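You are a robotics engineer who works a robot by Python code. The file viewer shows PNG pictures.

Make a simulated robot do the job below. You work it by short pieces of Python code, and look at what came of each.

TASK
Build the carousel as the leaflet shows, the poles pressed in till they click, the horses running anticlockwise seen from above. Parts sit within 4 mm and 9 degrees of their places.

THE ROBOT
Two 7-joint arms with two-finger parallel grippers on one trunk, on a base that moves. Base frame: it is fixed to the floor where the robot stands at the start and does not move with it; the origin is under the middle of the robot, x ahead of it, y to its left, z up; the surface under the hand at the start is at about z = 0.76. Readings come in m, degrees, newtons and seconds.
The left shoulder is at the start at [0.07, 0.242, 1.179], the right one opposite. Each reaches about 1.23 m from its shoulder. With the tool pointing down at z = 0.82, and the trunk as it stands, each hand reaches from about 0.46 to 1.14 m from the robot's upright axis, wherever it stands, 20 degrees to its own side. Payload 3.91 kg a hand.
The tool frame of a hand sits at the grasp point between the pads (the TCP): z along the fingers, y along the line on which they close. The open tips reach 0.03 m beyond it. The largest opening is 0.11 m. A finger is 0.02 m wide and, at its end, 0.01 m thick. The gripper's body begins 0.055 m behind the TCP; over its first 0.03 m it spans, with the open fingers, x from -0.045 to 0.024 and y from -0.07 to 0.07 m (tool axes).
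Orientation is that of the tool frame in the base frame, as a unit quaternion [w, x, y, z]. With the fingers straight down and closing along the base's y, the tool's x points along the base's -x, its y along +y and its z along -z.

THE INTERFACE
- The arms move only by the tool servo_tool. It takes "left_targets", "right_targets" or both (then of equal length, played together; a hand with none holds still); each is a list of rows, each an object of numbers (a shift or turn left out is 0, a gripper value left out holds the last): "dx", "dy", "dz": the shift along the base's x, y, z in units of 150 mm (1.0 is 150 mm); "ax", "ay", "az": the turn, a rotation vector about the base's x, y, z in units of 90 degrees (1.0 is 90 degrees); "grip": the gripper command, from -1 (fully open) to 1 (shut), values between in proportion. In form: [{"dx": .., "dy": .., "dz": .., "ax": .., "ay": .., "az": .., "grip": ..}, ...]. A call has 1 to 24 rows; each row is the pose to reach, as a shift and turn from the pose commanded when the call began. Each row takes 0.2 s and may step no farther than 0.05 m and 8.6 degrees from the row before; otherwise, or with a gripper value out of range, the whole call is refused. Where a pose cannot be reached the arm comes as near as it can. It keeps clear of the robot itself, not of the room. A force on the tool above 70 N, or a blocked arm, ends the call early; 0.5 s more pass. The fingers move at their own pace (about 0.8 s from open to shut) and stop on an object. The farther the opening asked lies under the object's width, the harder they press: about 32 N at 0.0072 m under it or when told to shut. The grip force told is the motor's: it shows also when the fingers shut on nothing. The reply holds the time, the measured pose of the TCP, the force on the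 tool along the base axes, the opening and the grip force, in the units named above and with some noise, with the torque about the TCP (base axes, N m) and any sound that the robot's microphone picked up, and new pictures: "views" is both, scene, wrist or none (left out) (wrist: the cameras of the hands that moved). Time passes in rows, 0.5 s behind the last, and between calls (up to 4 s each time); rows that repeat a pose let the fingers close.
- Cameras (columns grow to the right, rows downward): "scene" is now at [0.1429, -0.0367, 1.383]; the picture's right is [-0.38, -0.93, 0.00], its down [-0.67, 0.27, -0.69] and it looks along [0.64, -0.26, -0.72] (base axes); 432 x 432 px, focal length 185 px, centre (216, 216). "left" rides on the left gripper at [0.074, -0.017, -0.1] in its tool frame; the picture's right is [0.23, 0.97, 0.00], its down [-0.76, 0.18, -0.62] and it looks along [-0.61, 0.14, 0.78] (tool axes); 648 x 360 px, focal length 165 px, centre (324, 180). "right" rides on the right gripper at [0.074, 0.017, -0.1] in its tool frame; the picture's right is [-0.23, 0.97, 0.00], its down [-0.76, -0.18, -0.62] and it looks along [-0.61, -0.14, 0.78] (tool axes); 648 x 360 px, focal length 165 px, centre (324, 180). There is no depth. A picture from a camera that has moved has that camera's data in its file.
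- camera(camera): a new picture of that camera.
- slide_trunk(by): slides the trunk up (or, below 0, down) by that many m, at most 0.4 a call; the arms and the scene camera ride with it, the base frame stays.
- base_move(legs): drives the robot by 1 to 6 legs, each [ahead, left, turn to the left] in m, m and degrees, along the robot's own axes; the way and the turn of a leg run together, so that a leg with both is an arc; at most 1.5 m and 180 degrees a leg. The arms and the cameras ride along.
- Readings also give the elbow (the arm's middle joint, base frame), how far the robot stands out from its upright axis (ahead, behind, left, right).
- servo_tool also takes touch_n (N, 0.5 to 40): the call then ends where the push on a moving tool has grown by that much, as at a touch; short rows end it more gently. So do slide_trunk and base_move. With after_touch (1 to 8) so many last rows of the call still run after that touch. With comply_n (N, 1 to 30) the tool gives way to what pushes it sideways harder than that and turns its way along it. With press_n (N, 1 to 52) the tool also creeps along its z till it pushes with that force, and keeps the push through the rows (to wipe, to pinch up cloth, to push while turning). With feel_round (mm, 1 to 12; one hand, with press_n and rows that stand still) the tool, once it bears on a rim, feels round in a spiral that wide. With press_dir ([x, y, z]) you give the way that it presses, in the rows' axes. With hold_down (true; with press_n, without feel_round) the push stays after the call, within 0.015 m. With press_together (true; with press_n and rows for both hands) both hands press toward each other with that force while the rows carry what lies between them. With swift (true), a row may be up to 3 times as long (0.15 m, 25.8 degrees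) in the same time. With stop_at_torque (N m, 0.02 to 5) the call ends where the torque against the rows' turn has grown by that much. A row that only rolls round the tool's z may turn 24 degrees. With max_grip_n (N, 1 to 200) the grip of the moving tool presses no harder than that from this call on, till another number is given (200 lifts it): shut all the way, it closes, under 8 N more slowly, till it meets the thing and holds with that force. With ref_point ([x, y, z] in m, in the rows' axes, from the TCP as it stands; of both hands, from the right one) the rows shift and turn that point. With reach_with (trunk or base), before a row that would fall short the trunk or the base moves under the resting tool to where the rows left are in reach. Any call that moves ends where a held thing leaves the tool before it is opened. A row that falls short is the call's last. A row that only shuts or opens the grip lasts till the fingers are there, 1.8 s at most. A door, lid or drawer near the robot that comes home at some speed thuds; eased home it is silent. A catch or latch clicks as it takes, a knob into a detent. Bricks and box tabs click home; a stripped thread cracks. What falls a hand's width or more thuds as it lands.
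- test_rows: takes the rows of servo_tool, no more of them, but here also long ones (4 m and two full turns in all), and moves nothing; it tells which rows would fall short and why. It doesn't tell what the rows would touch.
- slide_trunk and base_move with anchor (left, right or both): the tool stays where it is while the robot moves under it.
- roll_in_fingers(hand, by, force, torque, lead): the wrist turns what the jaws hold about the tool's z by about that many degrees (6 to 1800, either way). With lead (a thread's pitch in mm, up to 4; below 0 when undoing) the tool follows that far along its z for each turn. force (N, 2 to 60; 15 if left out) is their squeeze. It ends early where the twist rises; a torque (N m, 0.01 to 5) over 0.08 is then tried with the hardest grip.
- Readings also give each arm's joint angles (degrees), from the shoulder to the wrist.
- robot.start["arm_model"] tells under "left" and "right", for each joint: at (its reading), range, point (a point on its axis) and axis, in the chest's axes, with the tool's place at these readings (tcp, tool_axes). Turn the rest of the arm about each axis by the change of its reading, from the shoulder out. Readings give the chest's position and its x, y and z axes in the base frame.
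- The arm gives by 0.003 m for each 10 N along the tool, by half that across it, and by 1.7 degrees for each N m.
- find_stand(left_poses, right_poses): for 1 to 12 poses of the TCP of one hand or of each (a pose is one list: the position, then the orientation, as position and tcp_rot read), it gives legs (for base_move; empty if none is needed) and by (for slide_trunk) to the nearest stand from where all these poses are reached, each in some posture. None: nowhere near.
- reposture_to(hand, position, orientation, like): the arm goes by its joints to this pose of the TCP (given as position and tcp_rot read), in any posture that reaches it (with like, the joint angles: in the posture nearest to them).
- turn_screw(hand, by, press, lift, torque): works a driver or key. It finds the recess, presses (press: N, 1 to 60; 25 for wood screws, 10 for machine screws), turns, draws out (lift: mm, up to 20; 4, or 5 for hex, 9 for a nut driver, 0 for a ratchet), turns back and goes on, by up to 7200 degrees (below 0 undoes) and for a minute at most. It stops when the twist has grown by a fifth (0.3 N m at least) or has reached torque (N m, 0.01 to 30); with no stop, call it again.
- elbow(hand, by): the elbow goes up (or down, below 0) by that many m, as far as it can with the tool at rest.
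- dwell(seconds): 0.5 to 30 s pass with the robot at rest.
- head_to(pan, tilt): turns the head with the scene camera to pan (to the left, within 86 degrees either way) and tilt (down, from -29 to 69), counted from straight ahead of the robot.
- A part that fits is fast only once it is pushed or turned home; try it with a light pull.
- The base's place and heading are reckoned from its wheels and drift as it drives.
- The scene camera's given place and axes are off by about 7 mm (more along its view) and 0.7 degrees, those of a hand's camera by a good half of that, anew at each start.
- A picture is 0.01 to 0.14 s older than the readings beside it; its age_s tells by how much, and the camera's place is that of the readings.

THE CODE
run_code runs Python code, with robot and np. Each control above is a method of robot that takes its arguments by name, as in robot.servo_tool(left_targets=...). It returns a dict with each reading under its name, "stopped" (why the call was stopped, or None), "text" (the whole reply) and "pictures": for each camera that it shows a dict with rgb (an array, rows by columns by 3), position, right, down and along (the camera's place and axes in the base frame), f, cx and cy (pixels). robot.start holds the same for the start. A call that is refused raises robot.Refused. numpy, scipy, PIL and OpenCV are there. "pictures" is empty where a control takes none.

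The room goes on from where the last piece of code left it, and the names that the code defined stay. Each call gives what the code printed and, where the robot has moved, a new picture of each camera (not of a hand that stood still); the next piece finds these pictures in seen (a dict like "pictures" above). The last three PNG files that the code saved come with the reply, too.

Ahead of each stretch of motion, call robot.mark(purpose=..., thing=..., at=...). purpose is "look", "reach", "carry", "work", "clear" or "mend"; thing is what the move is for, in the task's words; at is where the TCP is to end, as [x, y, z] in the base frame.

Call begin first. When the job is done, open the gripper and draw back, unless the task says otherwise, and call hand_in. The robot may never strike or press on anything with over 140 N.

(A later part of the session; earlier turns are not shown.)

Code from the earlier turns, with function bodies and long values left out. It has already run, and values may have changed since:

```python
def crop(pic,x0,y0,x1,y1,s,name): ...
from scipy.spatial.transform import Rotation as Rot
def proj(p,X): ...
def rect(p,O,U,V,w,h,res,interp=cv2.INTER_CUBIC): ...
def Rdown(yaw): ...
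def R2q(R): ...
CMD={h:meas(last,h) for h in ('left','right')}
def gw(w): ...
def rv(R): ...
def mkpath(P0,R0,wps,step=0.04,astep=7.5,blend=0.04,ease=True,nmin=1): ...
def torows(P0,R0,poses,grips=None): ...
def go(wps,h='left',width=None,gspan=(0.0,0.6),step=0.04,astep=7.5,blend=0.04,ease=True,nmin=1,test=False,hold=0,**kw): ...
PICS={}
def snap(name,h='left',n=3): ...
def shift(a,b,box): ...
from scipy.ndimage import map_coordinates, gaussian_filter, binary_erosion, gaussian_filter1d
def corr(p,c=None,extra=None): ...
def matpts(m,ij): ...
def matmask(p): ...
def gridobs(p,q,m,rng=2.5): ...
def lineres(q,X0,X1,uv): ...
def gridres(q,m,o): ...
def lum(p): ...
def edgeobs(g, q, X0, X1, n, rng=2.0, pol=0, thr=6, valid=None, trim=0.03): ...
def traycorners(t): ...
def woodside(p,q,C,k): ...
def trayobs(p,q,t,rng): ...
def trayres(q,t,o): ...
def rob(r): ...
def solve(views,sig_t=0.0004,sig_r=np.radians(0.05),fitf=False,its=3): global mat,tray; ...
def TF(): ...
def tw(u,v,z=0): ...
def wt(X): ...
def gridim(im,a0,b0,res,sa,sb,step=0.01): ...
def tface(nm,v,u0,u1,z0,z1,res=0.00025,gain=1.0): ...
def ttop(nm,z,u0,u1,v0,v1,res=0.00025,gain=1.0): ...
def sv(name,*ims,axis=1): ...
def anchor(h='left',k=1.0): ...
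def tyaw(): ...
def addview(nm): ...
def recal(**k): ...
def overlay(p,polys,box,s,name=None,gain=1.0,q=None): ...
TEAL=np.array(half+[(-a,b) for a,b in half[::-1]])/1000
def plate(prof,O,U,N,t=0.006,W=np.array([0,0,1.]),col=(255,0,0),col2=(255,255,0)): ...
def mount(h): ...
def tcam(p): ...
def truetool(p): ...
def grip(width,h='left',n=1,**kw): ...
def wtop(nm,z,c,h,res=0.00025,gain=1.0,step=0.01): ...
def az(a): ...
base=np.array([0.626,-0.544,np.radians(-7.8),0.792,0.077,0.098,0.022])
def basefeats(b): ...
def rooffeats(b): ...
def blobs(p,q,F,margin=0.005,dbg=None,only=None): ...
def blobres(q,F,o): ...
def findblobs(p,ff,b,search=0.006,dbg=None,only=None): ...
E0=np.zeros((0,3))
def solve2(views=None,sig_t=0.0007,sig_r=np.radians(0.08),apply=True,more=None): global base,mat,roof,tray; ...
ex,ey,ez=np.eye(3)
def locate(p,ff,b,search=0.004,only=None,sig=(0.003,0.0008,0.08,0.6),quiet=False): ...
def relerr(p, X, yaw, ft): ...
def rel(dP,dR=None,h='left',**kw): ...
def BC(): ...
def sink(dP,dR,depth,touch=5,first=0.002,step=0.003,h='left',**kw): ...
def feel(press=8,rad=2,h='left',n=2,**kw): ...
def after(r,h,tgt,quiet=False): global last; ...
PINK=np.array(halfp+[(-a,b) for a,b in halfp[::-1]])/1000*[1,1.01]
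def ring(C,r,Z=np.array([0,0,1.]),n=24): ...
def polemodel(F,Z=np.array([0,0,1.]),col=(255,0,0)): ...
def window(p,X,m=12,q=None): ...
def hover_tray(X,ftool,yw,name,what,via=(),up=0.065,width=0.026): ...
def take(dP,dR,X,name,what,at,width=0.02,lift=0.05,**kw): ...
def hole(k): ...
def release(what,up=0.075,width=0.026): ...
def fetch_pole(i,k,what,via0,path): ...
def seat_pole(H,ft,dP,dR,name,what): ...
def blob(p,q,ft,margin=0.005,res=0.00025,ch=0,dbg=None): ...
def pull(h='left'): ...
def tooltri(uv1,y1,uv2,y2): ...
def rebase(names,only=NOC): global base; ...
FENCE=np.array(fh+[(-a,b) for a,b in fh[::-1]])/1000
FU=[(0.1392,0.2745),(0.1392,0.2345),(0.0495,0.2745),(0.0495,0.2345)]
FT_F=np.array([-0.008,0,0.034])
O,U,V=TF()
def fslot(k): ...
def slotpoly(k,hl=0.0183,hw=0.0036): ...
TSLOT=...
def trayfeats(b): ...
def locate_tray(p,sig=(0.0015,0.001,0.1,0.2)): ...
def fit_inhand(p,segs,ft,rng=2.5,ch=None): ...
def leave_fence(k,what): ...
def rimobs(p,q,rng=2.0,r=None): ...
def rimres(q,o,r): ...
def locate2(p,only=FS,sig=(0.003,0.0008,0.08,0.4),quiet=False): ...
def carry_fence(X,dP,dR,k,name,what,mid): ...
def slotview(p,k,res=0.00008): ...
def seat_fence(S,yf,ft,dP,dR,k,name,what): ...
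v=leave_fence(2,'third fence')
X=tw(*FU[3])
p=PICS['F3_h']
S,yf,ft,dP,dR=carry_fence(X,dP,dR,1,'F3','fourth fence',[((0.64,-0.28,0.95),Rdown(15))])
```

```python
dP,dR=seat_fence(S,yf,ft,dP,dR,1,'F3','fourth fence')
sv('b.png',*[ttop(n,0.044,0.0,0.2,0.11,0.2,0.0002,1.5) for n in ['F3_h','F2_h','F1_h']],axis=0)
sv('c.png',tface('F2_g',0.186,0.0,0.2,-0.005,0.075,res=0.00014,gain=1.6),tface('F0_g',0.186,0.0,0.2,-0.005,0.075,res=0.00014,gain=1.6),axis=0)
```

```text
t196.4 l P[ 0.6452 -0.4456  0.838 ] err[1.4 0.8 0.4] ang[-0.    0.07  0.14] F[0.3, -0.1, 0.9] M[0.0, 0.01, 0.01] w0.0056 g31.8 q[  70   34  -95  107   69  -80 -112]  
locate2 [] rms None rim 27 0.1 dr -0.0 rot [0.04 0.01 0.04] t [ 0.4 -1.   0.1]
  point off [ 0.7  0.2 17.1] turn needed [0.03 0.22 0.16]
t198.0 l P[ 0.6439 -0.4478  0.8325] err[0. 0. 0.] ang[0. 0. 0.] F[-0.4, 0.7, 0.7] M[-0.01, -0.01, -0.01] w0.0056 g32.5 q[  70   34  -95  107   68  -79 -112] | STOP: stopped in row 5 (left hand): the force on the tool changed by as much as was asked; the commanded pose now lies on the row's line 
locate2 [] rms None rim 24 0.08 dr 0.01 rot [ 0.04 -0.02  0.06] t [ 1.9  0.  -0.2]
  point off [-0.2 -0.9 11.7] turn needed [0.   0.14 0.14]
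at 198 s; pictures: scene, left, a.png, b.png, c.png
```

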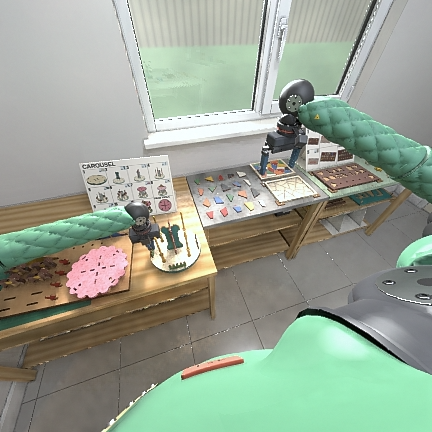

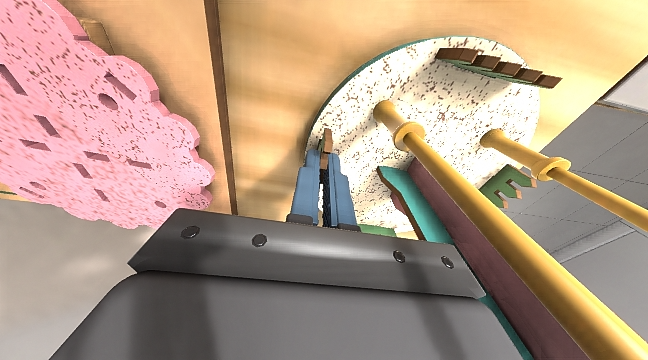

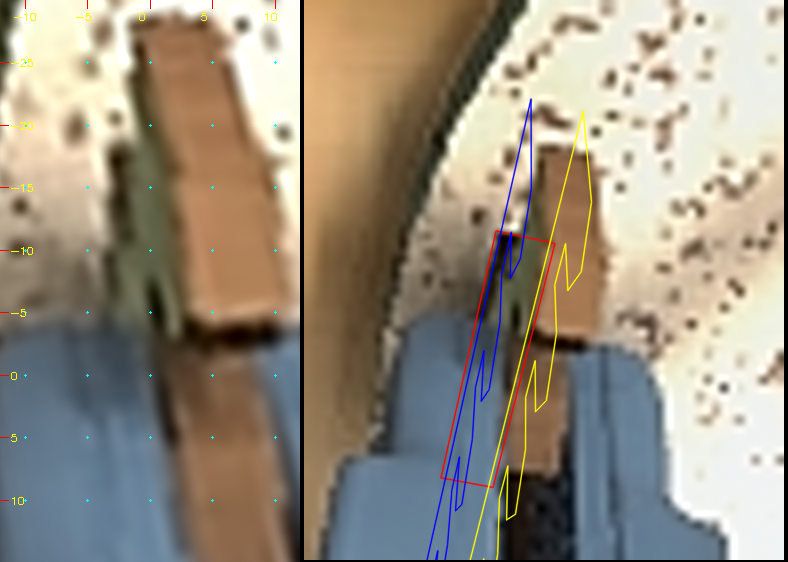

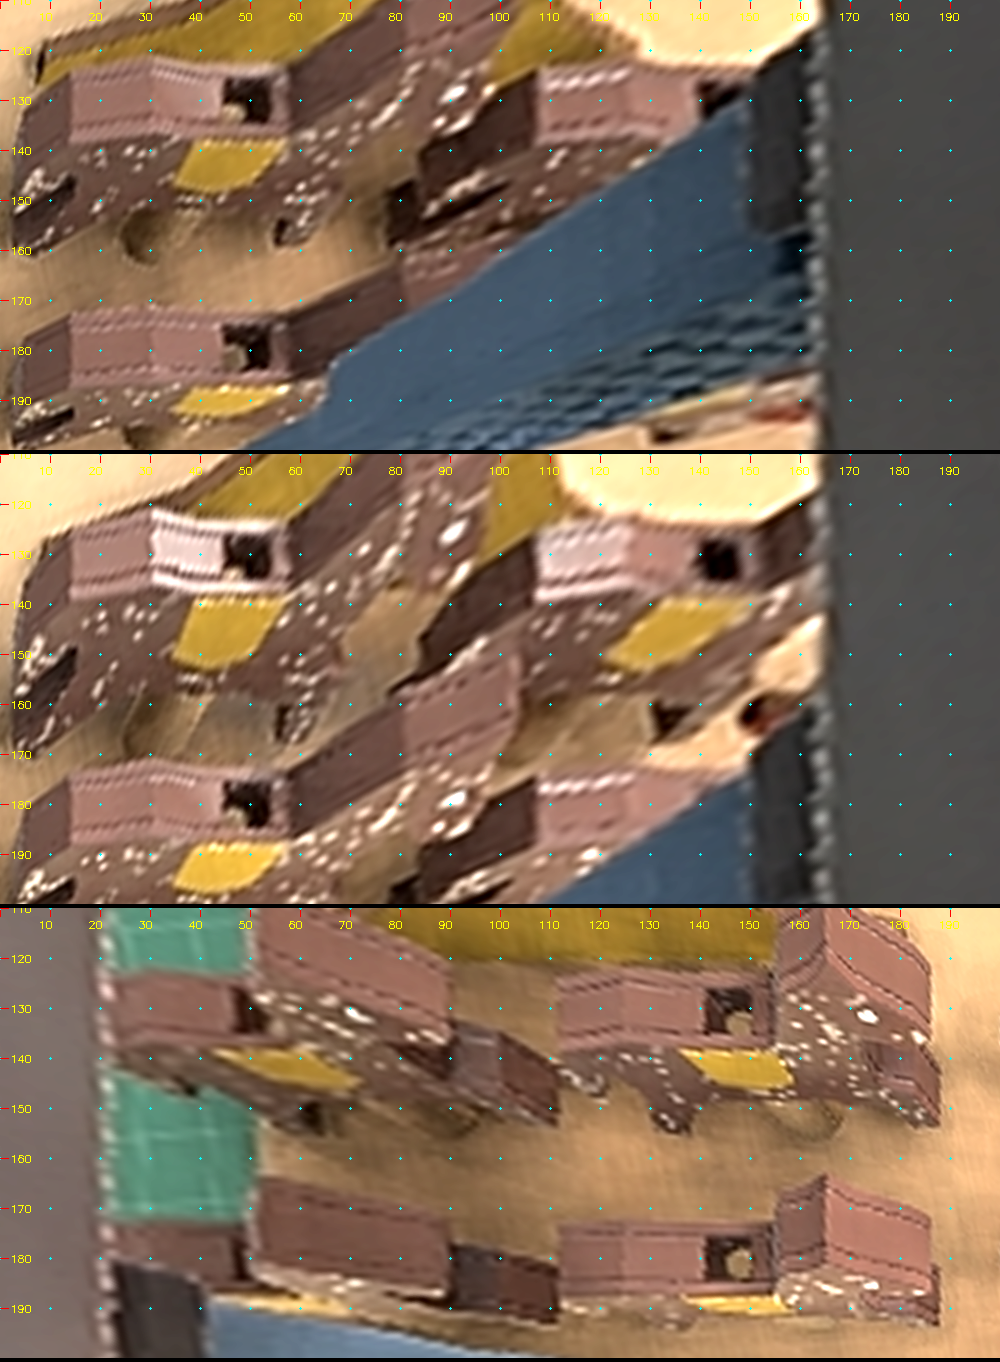

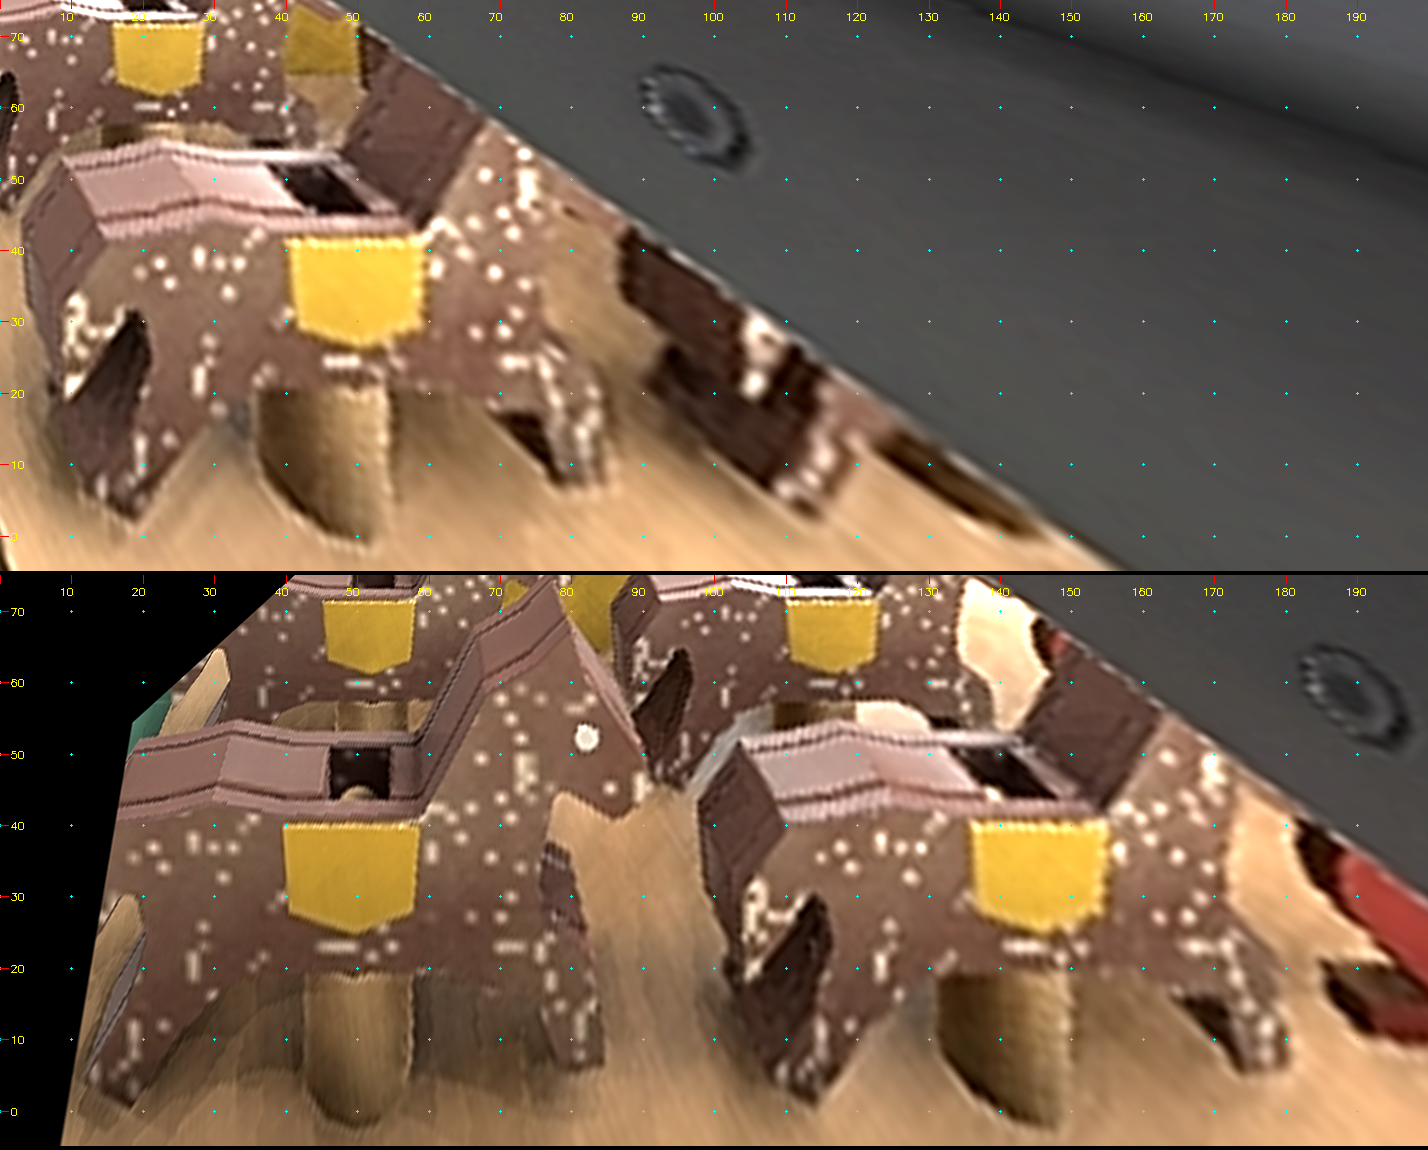

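```python
robot.mark(purpose='mend',thing='fourth fence',at=(S-Rdown(yf)@ft).tolist())
sink(dP*0.9,None,-dP[2]+0.003,touch=7,first=-0.0005,step=0.0025)
p2=snap('F3_d'); locate2(p2); dP,dR=relerr(p2,S,yf,ft); Rf=Rdown(yf)
sv('a.png',overlay(p2,slotpoly(1)+plate(FENCE,S,Rf[:,0],-Rf[:,1],col=(0,0,255)),(295,110,355,180),8))
```

```text
t200.5 l P[ 0.6443 -0.4462  0.8208] err[0. 0. 0.] ang[0. 0. 0.] F[-0.8, -2.0, 0.9] M[-0.05, 0.02, 0.0] w0.0056 g32.1 q[  69   34  -96  106   68  -78 -112] | STOP: stopped in row 8 (left hand): the force on the tool changed by as much as was asked; the commanded pose now lies on the row's line 
locate2 [] rms None rim 21 0.08 dr -0.0 rot [ 0.02 -0.03  0.08] t [ 2.1 -0.4 -0.1]
  point off [ 0.3  0.2 -0.4] turn needed [0.35 0.23 0.12]
at 200 s; pictures: scene, left, a.png
```

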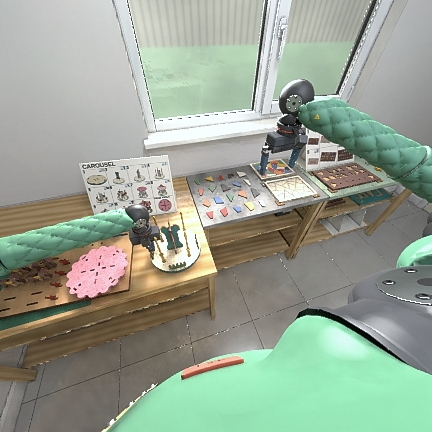

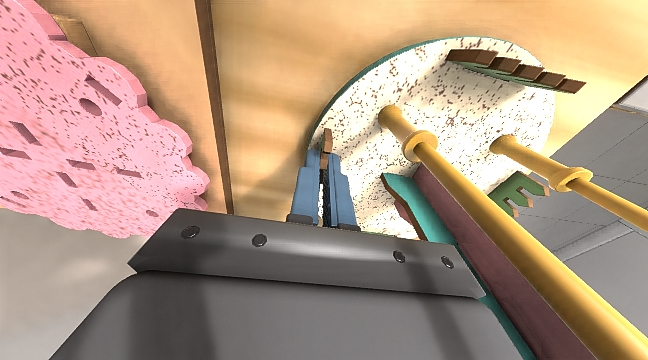

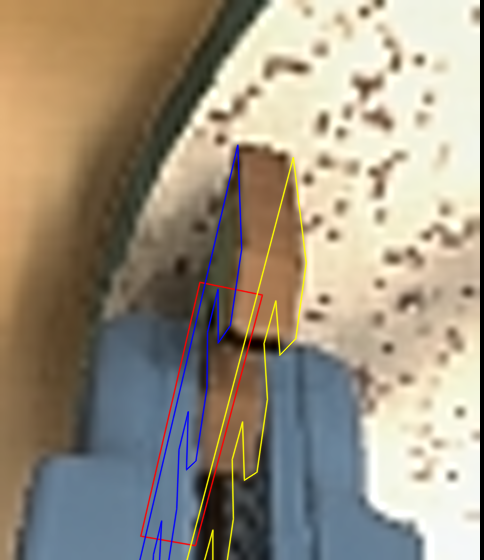

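```python
TSLOT.append((0.0495,0.2345,0.0183,0.0036,'r'))
base[2]+=np.radians(0.12); base[:2]+=[-0.001,0.0005]
TH=np.radians(15)
def Rhorse(psi):
    # psi: azimuth of the head; camera on the tail side, hand leaning toward the head
    d=az(np.radians(psi)); z=-(np.sin(TH)*d+np.cos(TH)*ez); x=-np.cos(TH)*d+np.sin(TH)*ez
    return np.c_[x,np.cross(z,x),z]
FT_H=Rhorse(0).T@np.array([-0.032,0,-0.0235]); print(FT_H)
HU=[(0.1446,0.1795),(0.1446,0.1295),(0.0497,0.1795),(0.0497,0.1295)]
HP=(np.array([(59,42.5),(42,42.5),(31,44),(15,41.5),(9.5,33),(9,19),(18.5,31),(20.5,25),(12.5,5),(18,2),(28,15),(33,20),(70,20),(75.5,17),(78,6.5),(84.5,7),(83,22),(76,29),(76,37),(78,45),(86,41.5),(90,46),(78,64),(67,57),(59,42.5)])-[50,42.5])/1000
def horsemodel(Hc,d,upv=ez,col=(255,0,0)):
    n=np.cross(upv,d); sq=np.array([Hc+0.0048*(a*d+b*n) for a,b in [(1,1),(1,-1),(-1,-1),(-1,1),(1,1)]])
    return plate(HP,Hc,d,n,t=0.015,W=upv,col=col,col2=col)+[(sq,(0,255,255))]
def hover_tray(X,ftool,Rt,name,what,via=(),up=0.065,width=0.026,step=0.046):
    if np.isscalar(Rt): Rt=Rdown(Rt)
    G=np.array(X)-Rt@np.array(ftool)
    robot.mark(purpose='reach',thing=what,at=G.tolist()); anchor(k=0.5)
    wps=list(via)+[(G+[0,0,up],Rt)]; t=go(wps,test=True); assert t.startswith('every'),t
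    go(wps,step=step,astep=8.2,blend=0.05,width=width); p=snap(name); locate_tray(p)
    return relerr(p,X,Rt,ftool)
psiT=tyaw()-180
v=leave_fence(1,'fourth fence'); v[1]=(np.r_[v[1][0][:2]+[0,0.004],0.955],v[1][1])
X=tw(*HU[0],0.0425)
dP,dR=hover_tray(X,FT_H,Rhorse(psiT),'H0_h','first horse',via=v+[((0.65,-0.30,0.97),Rdown(15))],up=0.055,width=0.032)
p=PICS['H0_h']; O,U,V=TF()
sv('a.png',overlay(p,horsemodel(X,U),(280,60,380,200),8,gain=1.3))
```

```text
[0.02482738 0.         0.03098147]
t201.7 l P[ 0.6435 -0.4453  0.8203] err[-0.8  0.9 -0.5] ang[ 0.12  0.11 -0.  ] F[0.4, 0.7, -0.5] M[0.03, 0.01, -0.01] w0.0182 g0.0 q[  69   34  -96  106   68  -78 -112]  
t205.4 l P[ 0.6748 -0.0466  0.9062] err[-0.7  1.7  0.7] ang[-0.07  0.17 -0.13] F[0.4, -0.7, -0.1] M[0.03, -0.05, -0.01] w0.0314 g0.1 q[ 71  64 -89 108  64 -86 -52]  
locate_tray 154 43 2 7 rms 0.98 rot [ 0.    0.05 -0.04] t [1.5 2.5 0.5]
  point off [ 0.7  2.9 54.9] turn needed [-0.01 -0.24  0.13]
at 205 s; pictures: scene, left, a.png
```

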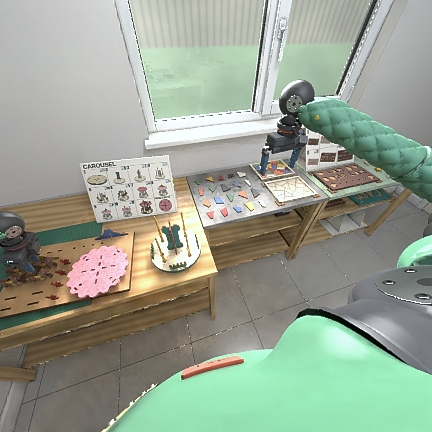

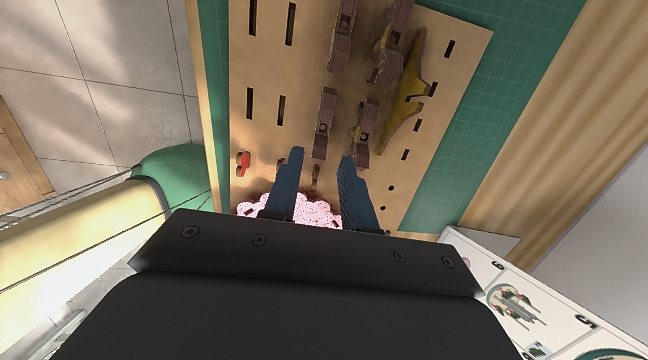

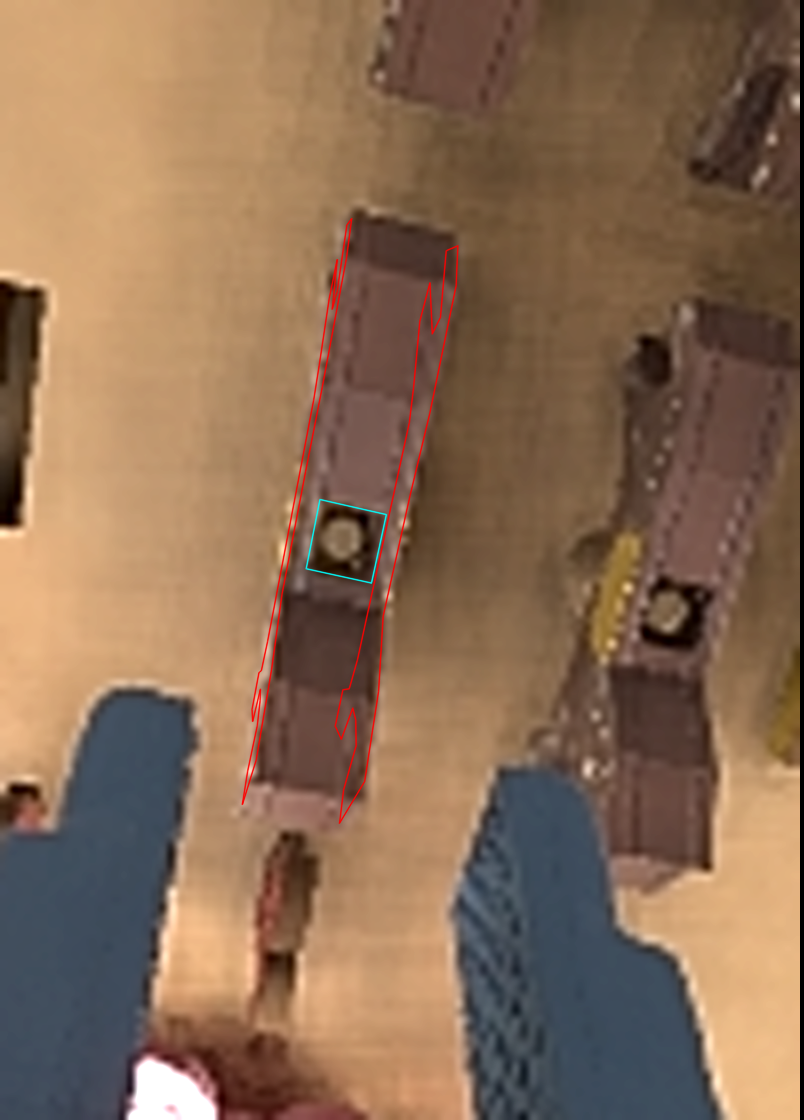

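```python
def hpose(k):
    psi=np.degrees(base[2])+45+90*k+90; return hole(k),psi,Rhorse(psi)
HSEG=lambda d,n:[(0.0048*(d+n),0.0048*(d-n),2),(0.0048*(-d+n),0.0048*(-d-n),2),(0.0048*(d+n),0.0048*(-d+n),2),(0.0048*(d-n),0.0048*(-d-n),2)]
def carry_horse(X,dP,dR,k,name,what,midR):
    H,psi,Rh=hpose(k)
    ft,up=take(dP,dR,X,name+'_g',what,H+[0,0,0.0775]-Rh@FT_H,width=0.028)
    P=CMD['left'][0]; anchor(k=0.5); T=H+[0,0,0.222]-Rh@ft
    wps=[(P+[0,0,0.10],None),(np.r_[(P[:2]*0.35+T[:2]*0.65),T[2]+0.015],midR),(T+[0,0,0.012],Rh),(T,None)]
    t=go(wps,test=True); assert t.startswith('every'),t
    go(wps,step=0.042,astep=8.2,blend=0.04,hold=1)
    p=snap(name+'_a'); locate2(p,only=[]) 
    return H,psi,Rh,ft,up
def findblobs(p,ff,b,search=0.006,dbg=None,only=None):
    if only is not None and len(only)==0: return E0
    q=corr(p); F=ff(b); g=gaussian_filter(p['rgb'][...,0].astype(float),0.8); hp=gaussian_filter(p['rgb'][...,0].astype(float),4)-g
    C=np.array([f[0] for i,f in enumerate(F) if only is None or i in only]); best=None
    for dx in np.arange(-search,search+1e-6,0.001):
        for dy in np.arange(-search,search+1e-6,0.001):
            uv=proj(q,C+[dx,dy,0]); s=np.clip(map_coordinates(hp,[uv[:,1],uv[:,0]],order=1,cval=0),0,200).sum()
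            if best is None or s>best[0]: best=(s,dx,dy)
    b2=b.copy(); b2[:2]+=best[1:]
    return blobs(p,q,ff(b2),0.004,dbg,only)
def slerpR(A,B,f): return Rot.from_rotvec(f*rv(B@A.T)).as_matrix()@A
H,psi,Rh,ft,up=carry_horse(X,dP,dR,0,'H0','first horse',slerpR(Rhorse(psiT),hpose(0)[2],0.75))
p=PICS['H0_a']; dt=Rhorse(0).T@ex
def scene_models(): 
    Ub=az(base[2]-np.pi/2); Vb=-az(base[2])
    return sum([polemodel(hole(k)) for k in range(4)],[])+plate(TEAL*[1,1.01],BC(),Ub,Vb)+plate(PINK,BC(),Vb,Ub,col=(0,0,255),col2=(0,255,255))
sv('a.png',overlay(PICS['H0_g'],horsemodel(ft,dt,up),(290,50,370,190),7,gain=1.3,q=tcam(p)),overlay(p,horsemodel(ft,dt,up),(290,50,370,190),7,q=tcam(p)))
sv('b.png',overlay(p,scene_models(),(240,20,440,200),6))
dP,dR=relerr(p,H+[0,0,0.193],Rh,ft)
```

```text
t206.7 l P[ 0.6761 -0.0501  0.8498] err[ 1.3  1.1 -0.7] ang[ 0.04  0.47 -0.17] F[-0.3, 0.0, 0.4] M[-0.01, -0.01, -0.01] w0.0285 g0.1 q[ 67  62 -90 106  62 -83 -52]  
t207.4 l P[ 0.6754 -0.05    0.8503] err[ 0.6  1.2 -0.2] ang[-0.06  0.23 -0.2 ] F[-0.7, 1.5, 1.3] M[0.08, 0.01, 0.06] w0.0146 g32.0 q[ 67  63 -90 106  61 -82 -51]  
locate_tray 113 28 0 7 rms 1.08 rot [ 0.12  0.12 -0.02] t [2.1 1.7 0.7]
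seated foot in tool [ 0.025  -0.0012  0.0317] U [-9.656e-01  4.000e-04 -2.599e-01] up [ 2.599e-01  1.000e-04 -9.656e-01]
t212.1 l P[ 0.6624 -0.4711  1.0311] err[-1.3  0.  -1.1] ang[-0.08  0.09  0.2 ] F[-0.1, 0.0, 0.1] M[-0.02, 0.04, -0.02] w0.0148 g32.0 q[  82   37  -90  116   75  -75 -152]  
locate2 [] rms None rim 30 0.09 dr 0.22 rot [ 0.01 -0.02  0.04] t [ 2.4 -0.4 -0.5]
  point off [-0.4 -0.5 28.5] turn needed [-0.09 -0.07 -0.39]
at 212 s; pictures: scene, left, a.png, b.png
```

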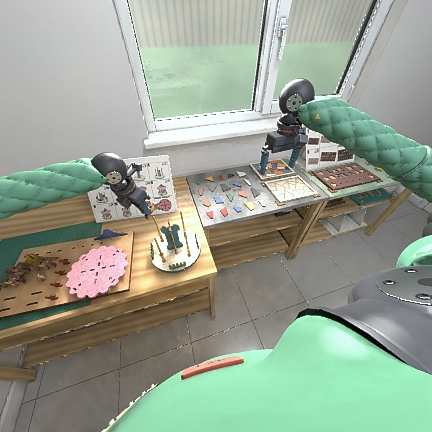

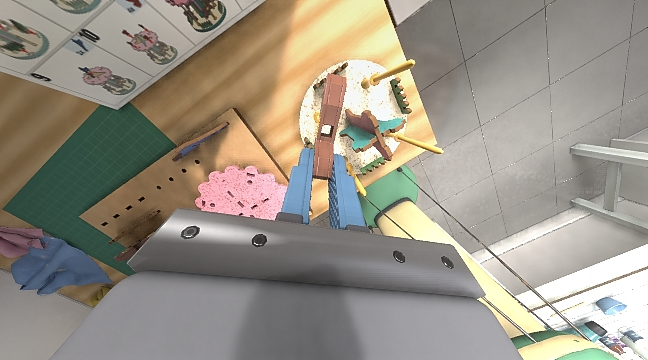

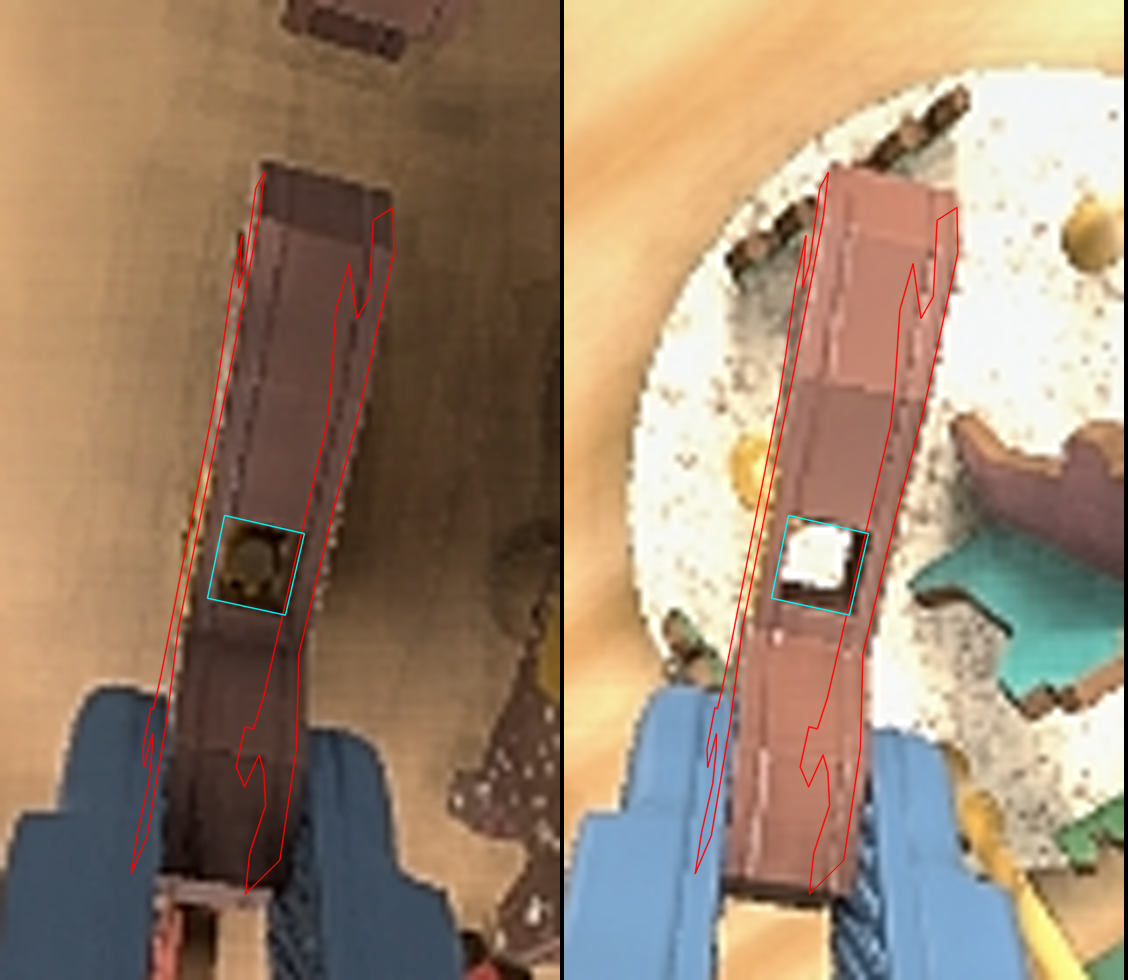

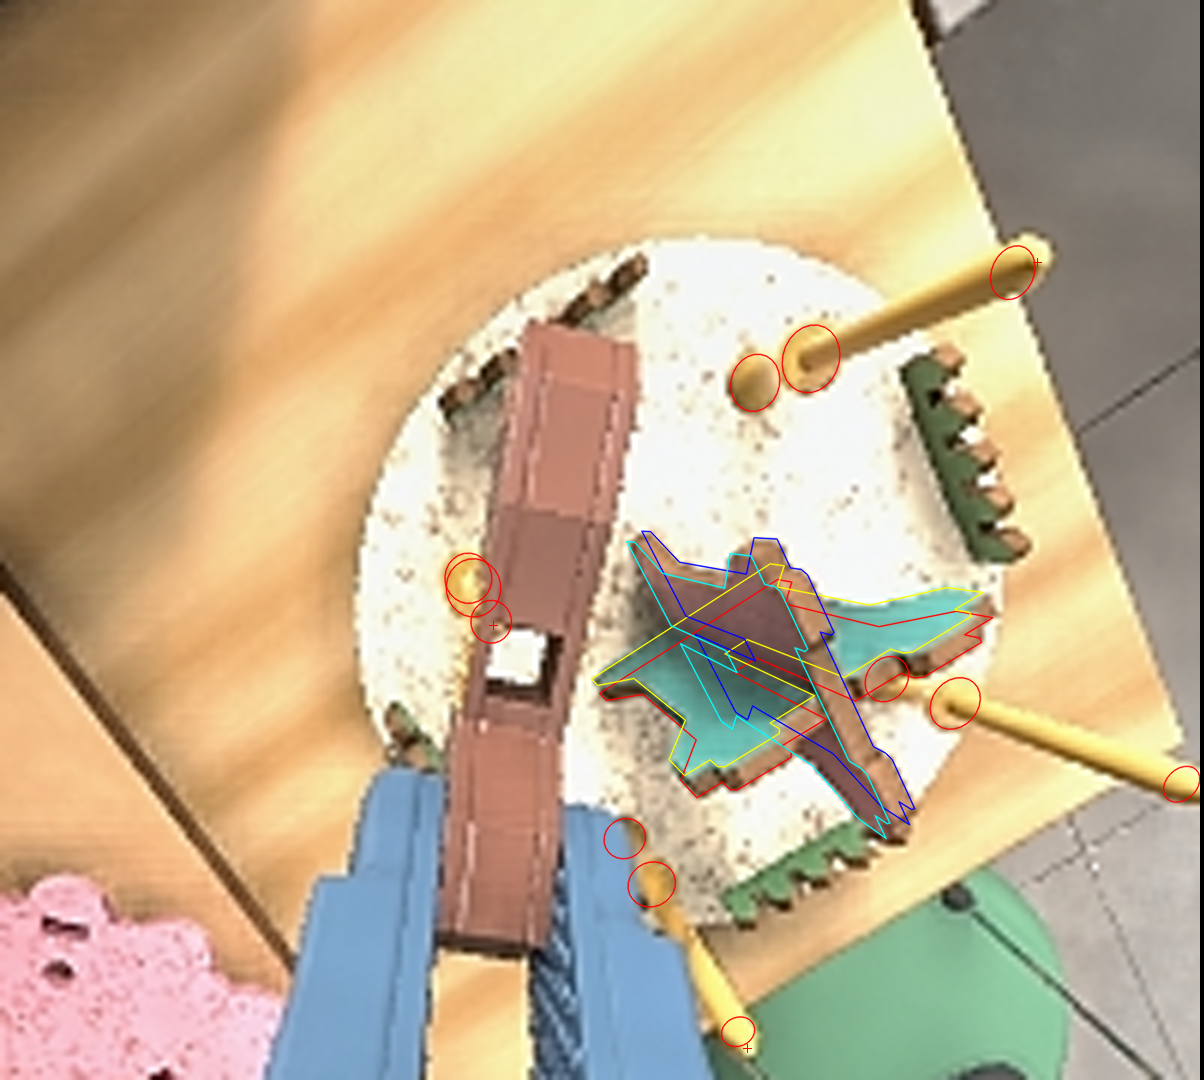

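```python
ft[1]=-0.0006
dP,dR=relerr(p,H+[0,0,0.194],Rh,ft)
rel(dP,dR,step=0.012); p=snap('H0_b'); locate2(p,only=[]); dP,dR=relerr(p,H+[0,0,0.194],Rh,ft)
def holeview(p,ft,up,H,dz=0.026):
    P,R=truetool(p); C=P+R@ft; U_=R@(Rhorse(0).T@ex); V_=np.cross(ez,U_)
    im=rect(corr(p),C-[0,0,dz]-0.012*U_-0.012*V_,V_,U_,0.024,0.024,0.00005); return gridim(im,-0.012,-0.012,0.00005,1,1,0.004)
sv('a.png',overlay(p,polemodel(H),(305,105,350,150),12),overlay(p,[],(305,105,350,150),12),holeview(p,ft,up,H))
```

```text
point off [-0.9 -0.9 27.5] turn needed [-0.09 -0.07 -0.39]
t213.3 l P[ 0.6642 -0.4729  1.0039] err[-0.5 -2.9 -0.7] ang[0.31 0.12 0.1 ] F[-1.1, 0.0, -0.2] M[0.02, -0.02, 0.01] w0.0148 g31.2 q[  80   37  -91  115   73  -74 -153]  
locate2 [] rms None rim 27 0.09 dr 0.08 rot [ 0.   -0.01  0.06] t [ 2.7 -0.8 -0.2]
  point off [ 0.4 -1.2 -1.1] turn needed [-0.11 -0.01  0.23]
at 213 s; pictures: scene, left, a.png
```

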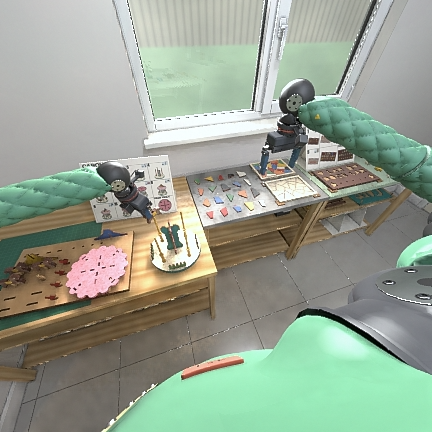

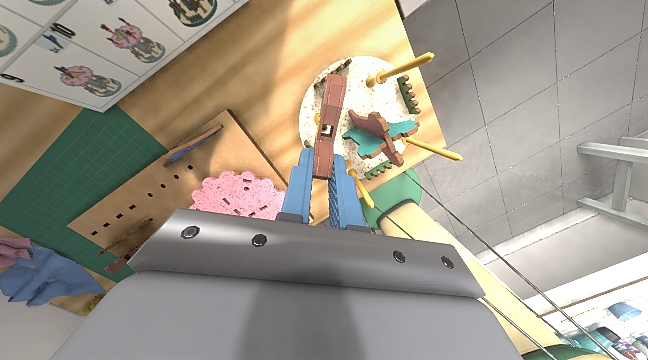

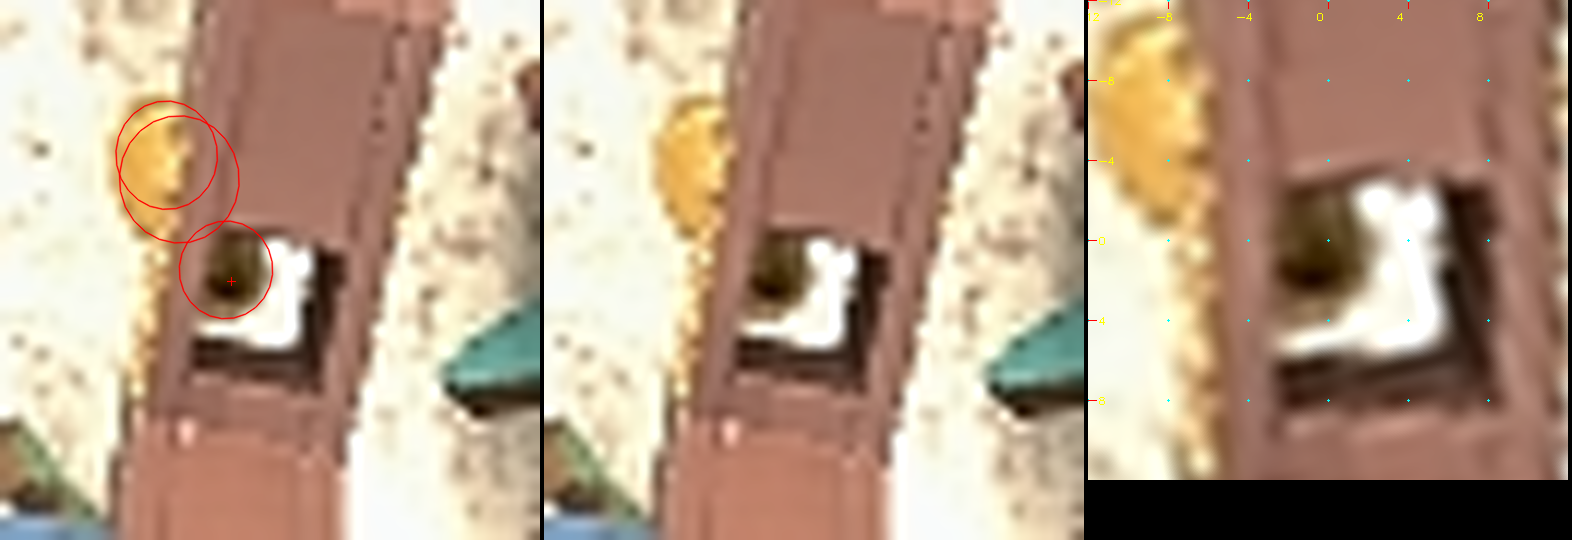

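```python
robot.mark(purpose='work',thing='first horse',at=(H+[0,0,0.0775]-Rh@ft).tolist())
sink(dP,None,0.06,touch=4,first=0.002,step=0.006); p=snap('H0_c'); locate2(p,only=[]); dP,dR=relerr(p,H+[0,0,0.0775],Rh,ft)
sv('a.png',overlay(p,horsemodel(ft,dt,up),(290,50,370,190),7,q=tcam(p)),overlay(p,scene_models(),(260,20,480,240),4.5))
```

```text
t216.3 l P[ 0.6646 -0.4697  0.9448] err[ 0.3 -0.9  0.2] ang[0.31 0.12 0.1 ] F[-0.1, -0.6, 0.0] M[0.01, 0.04, 0.0] w0.0148 g31.5 q[  77   37  -93  114   68  -70 -153]  
locate2 [] rms None rim 26 0.1 dr -0.02 rot [-0.   -0.    0.05] t [ 2.  -0.8  0. ]
  point off [ 0.2  0.  56.2] turn needed [-0.17  0.    0.15]
at 216 s; pictures: scene, left, a.png
```

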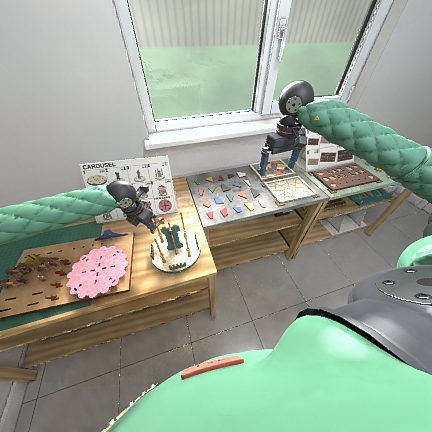

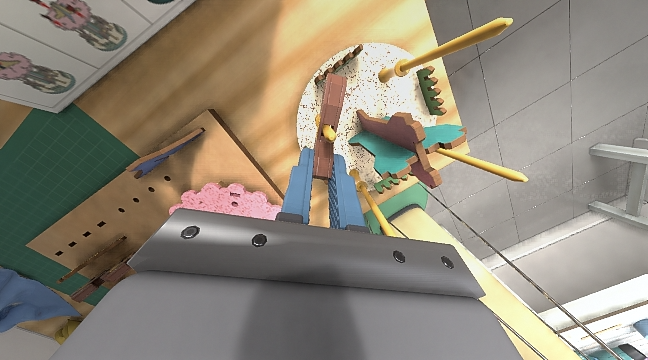

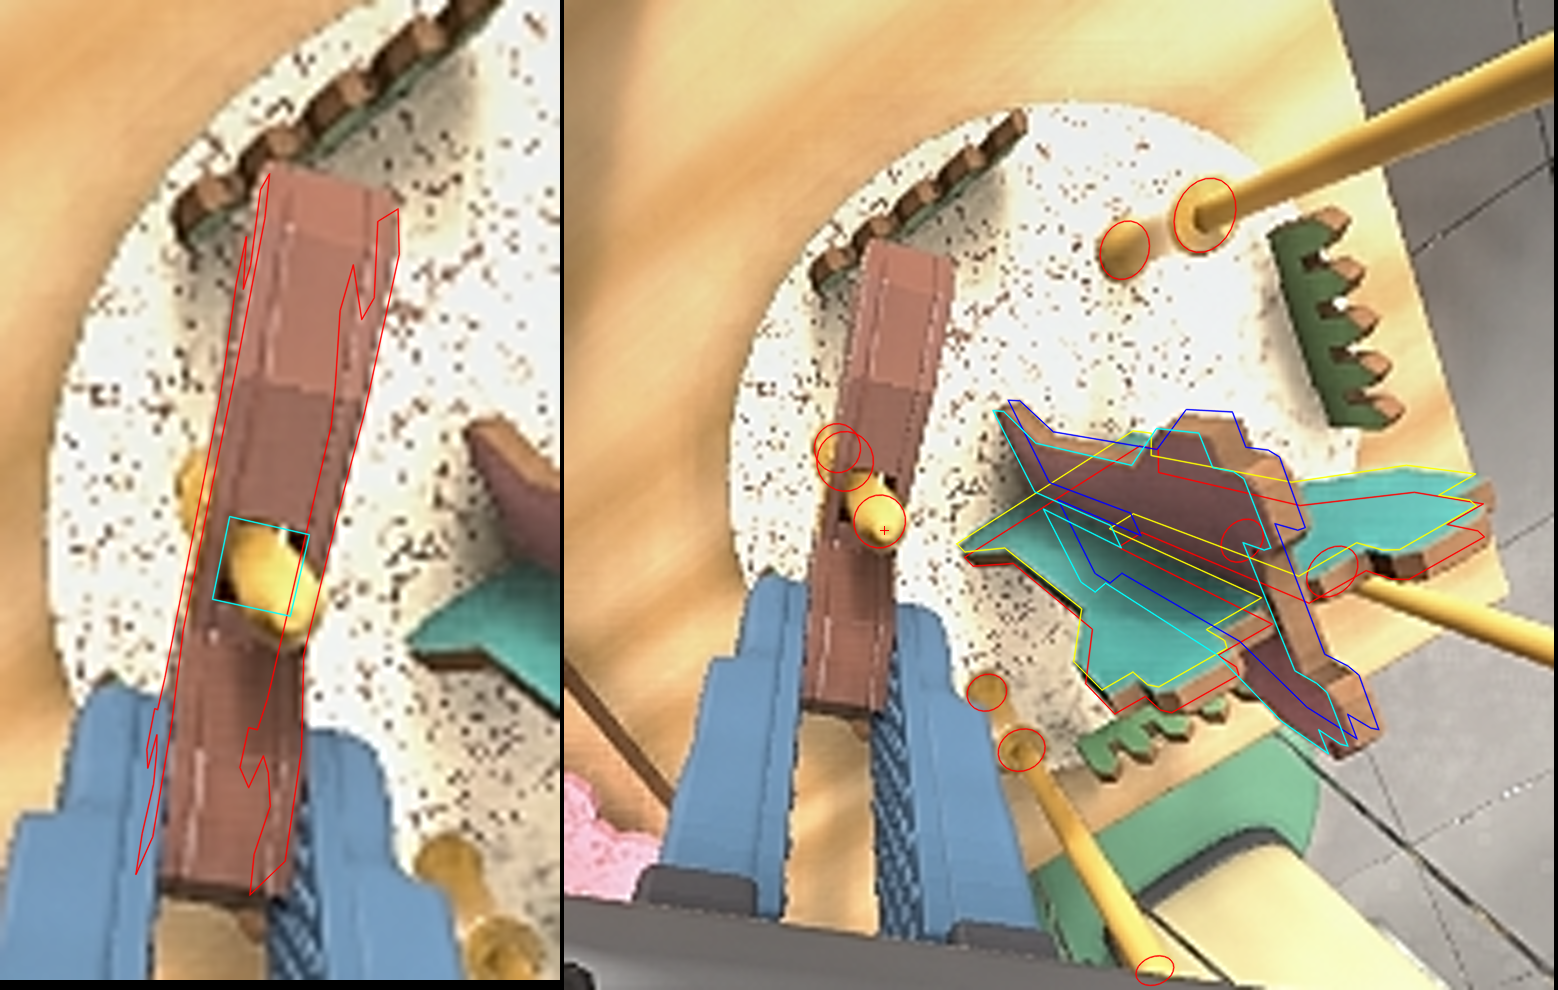

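```python
def sinkz(dP,zs,touch,dR=None,h='left',**kw):
    P,R=CMD[h]; Rn=R if dR is None else dR@R; P1=P+[dP[0],dP[1],0]
    poses=[(P1-[0,0,z],Rn) for z in zs]
    r=robot.servo_tool(**{h+'_targets':torows(P,R,poses)},touch_n=touch,**kw)
    return after(r,h,poses[-1])
def softz(d,over=0.005,slow=0.005,fast=0.006,fine=0.0016):
    n=int(np.ceil((d-slow)/fast)); return list(np.arange(1,n+1)*(d-slow)/n)+list(np.arange(d-slow+fine,d+over+1e-6,fine))
sinkz(dP,softz(-dP[2]),2.5); p=snap('H0_d'); locate2(p,only=[]); dP,dR=relerr(p,H+[0,0,0.0775],Rh,ft)
sv('a.png',overlay(p,horsemodel(ft,dt,up),(290,50,370,190),7,q=tcam(p)),overlay(p,[],(260,0,648,300),3))
Rr=snap('R_H0','right'); crop(Rr,420,0,648,150,6,'b.png')
```

```text
t220.2 l P[ 0.6638 -0.4704  0.8867] err[0. 0. 0.] ang[0. 0. 0.] F[-0.4, -0.3, 0.3] M[-0.01, 0.01, 0.0] w0.0148 g31.9 q[  73   36  -95  111   65  -67 -154] | STOP: stopped in row 15 (left hand): the force on the tool changed by as much as was asked; the commanded pose now lies on the row's lin 
locate2 [] rms None rim 22 0.09 dr -0.09 rot [-0.01 -0.    0.05] t [ 2.1 -1.   0.3]
  point off [ 1.   0.1 -1.9] turn needed [-0.11 -0.11  0.17]
at 220 s; pictures: scene, left, a.png, b.png
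```

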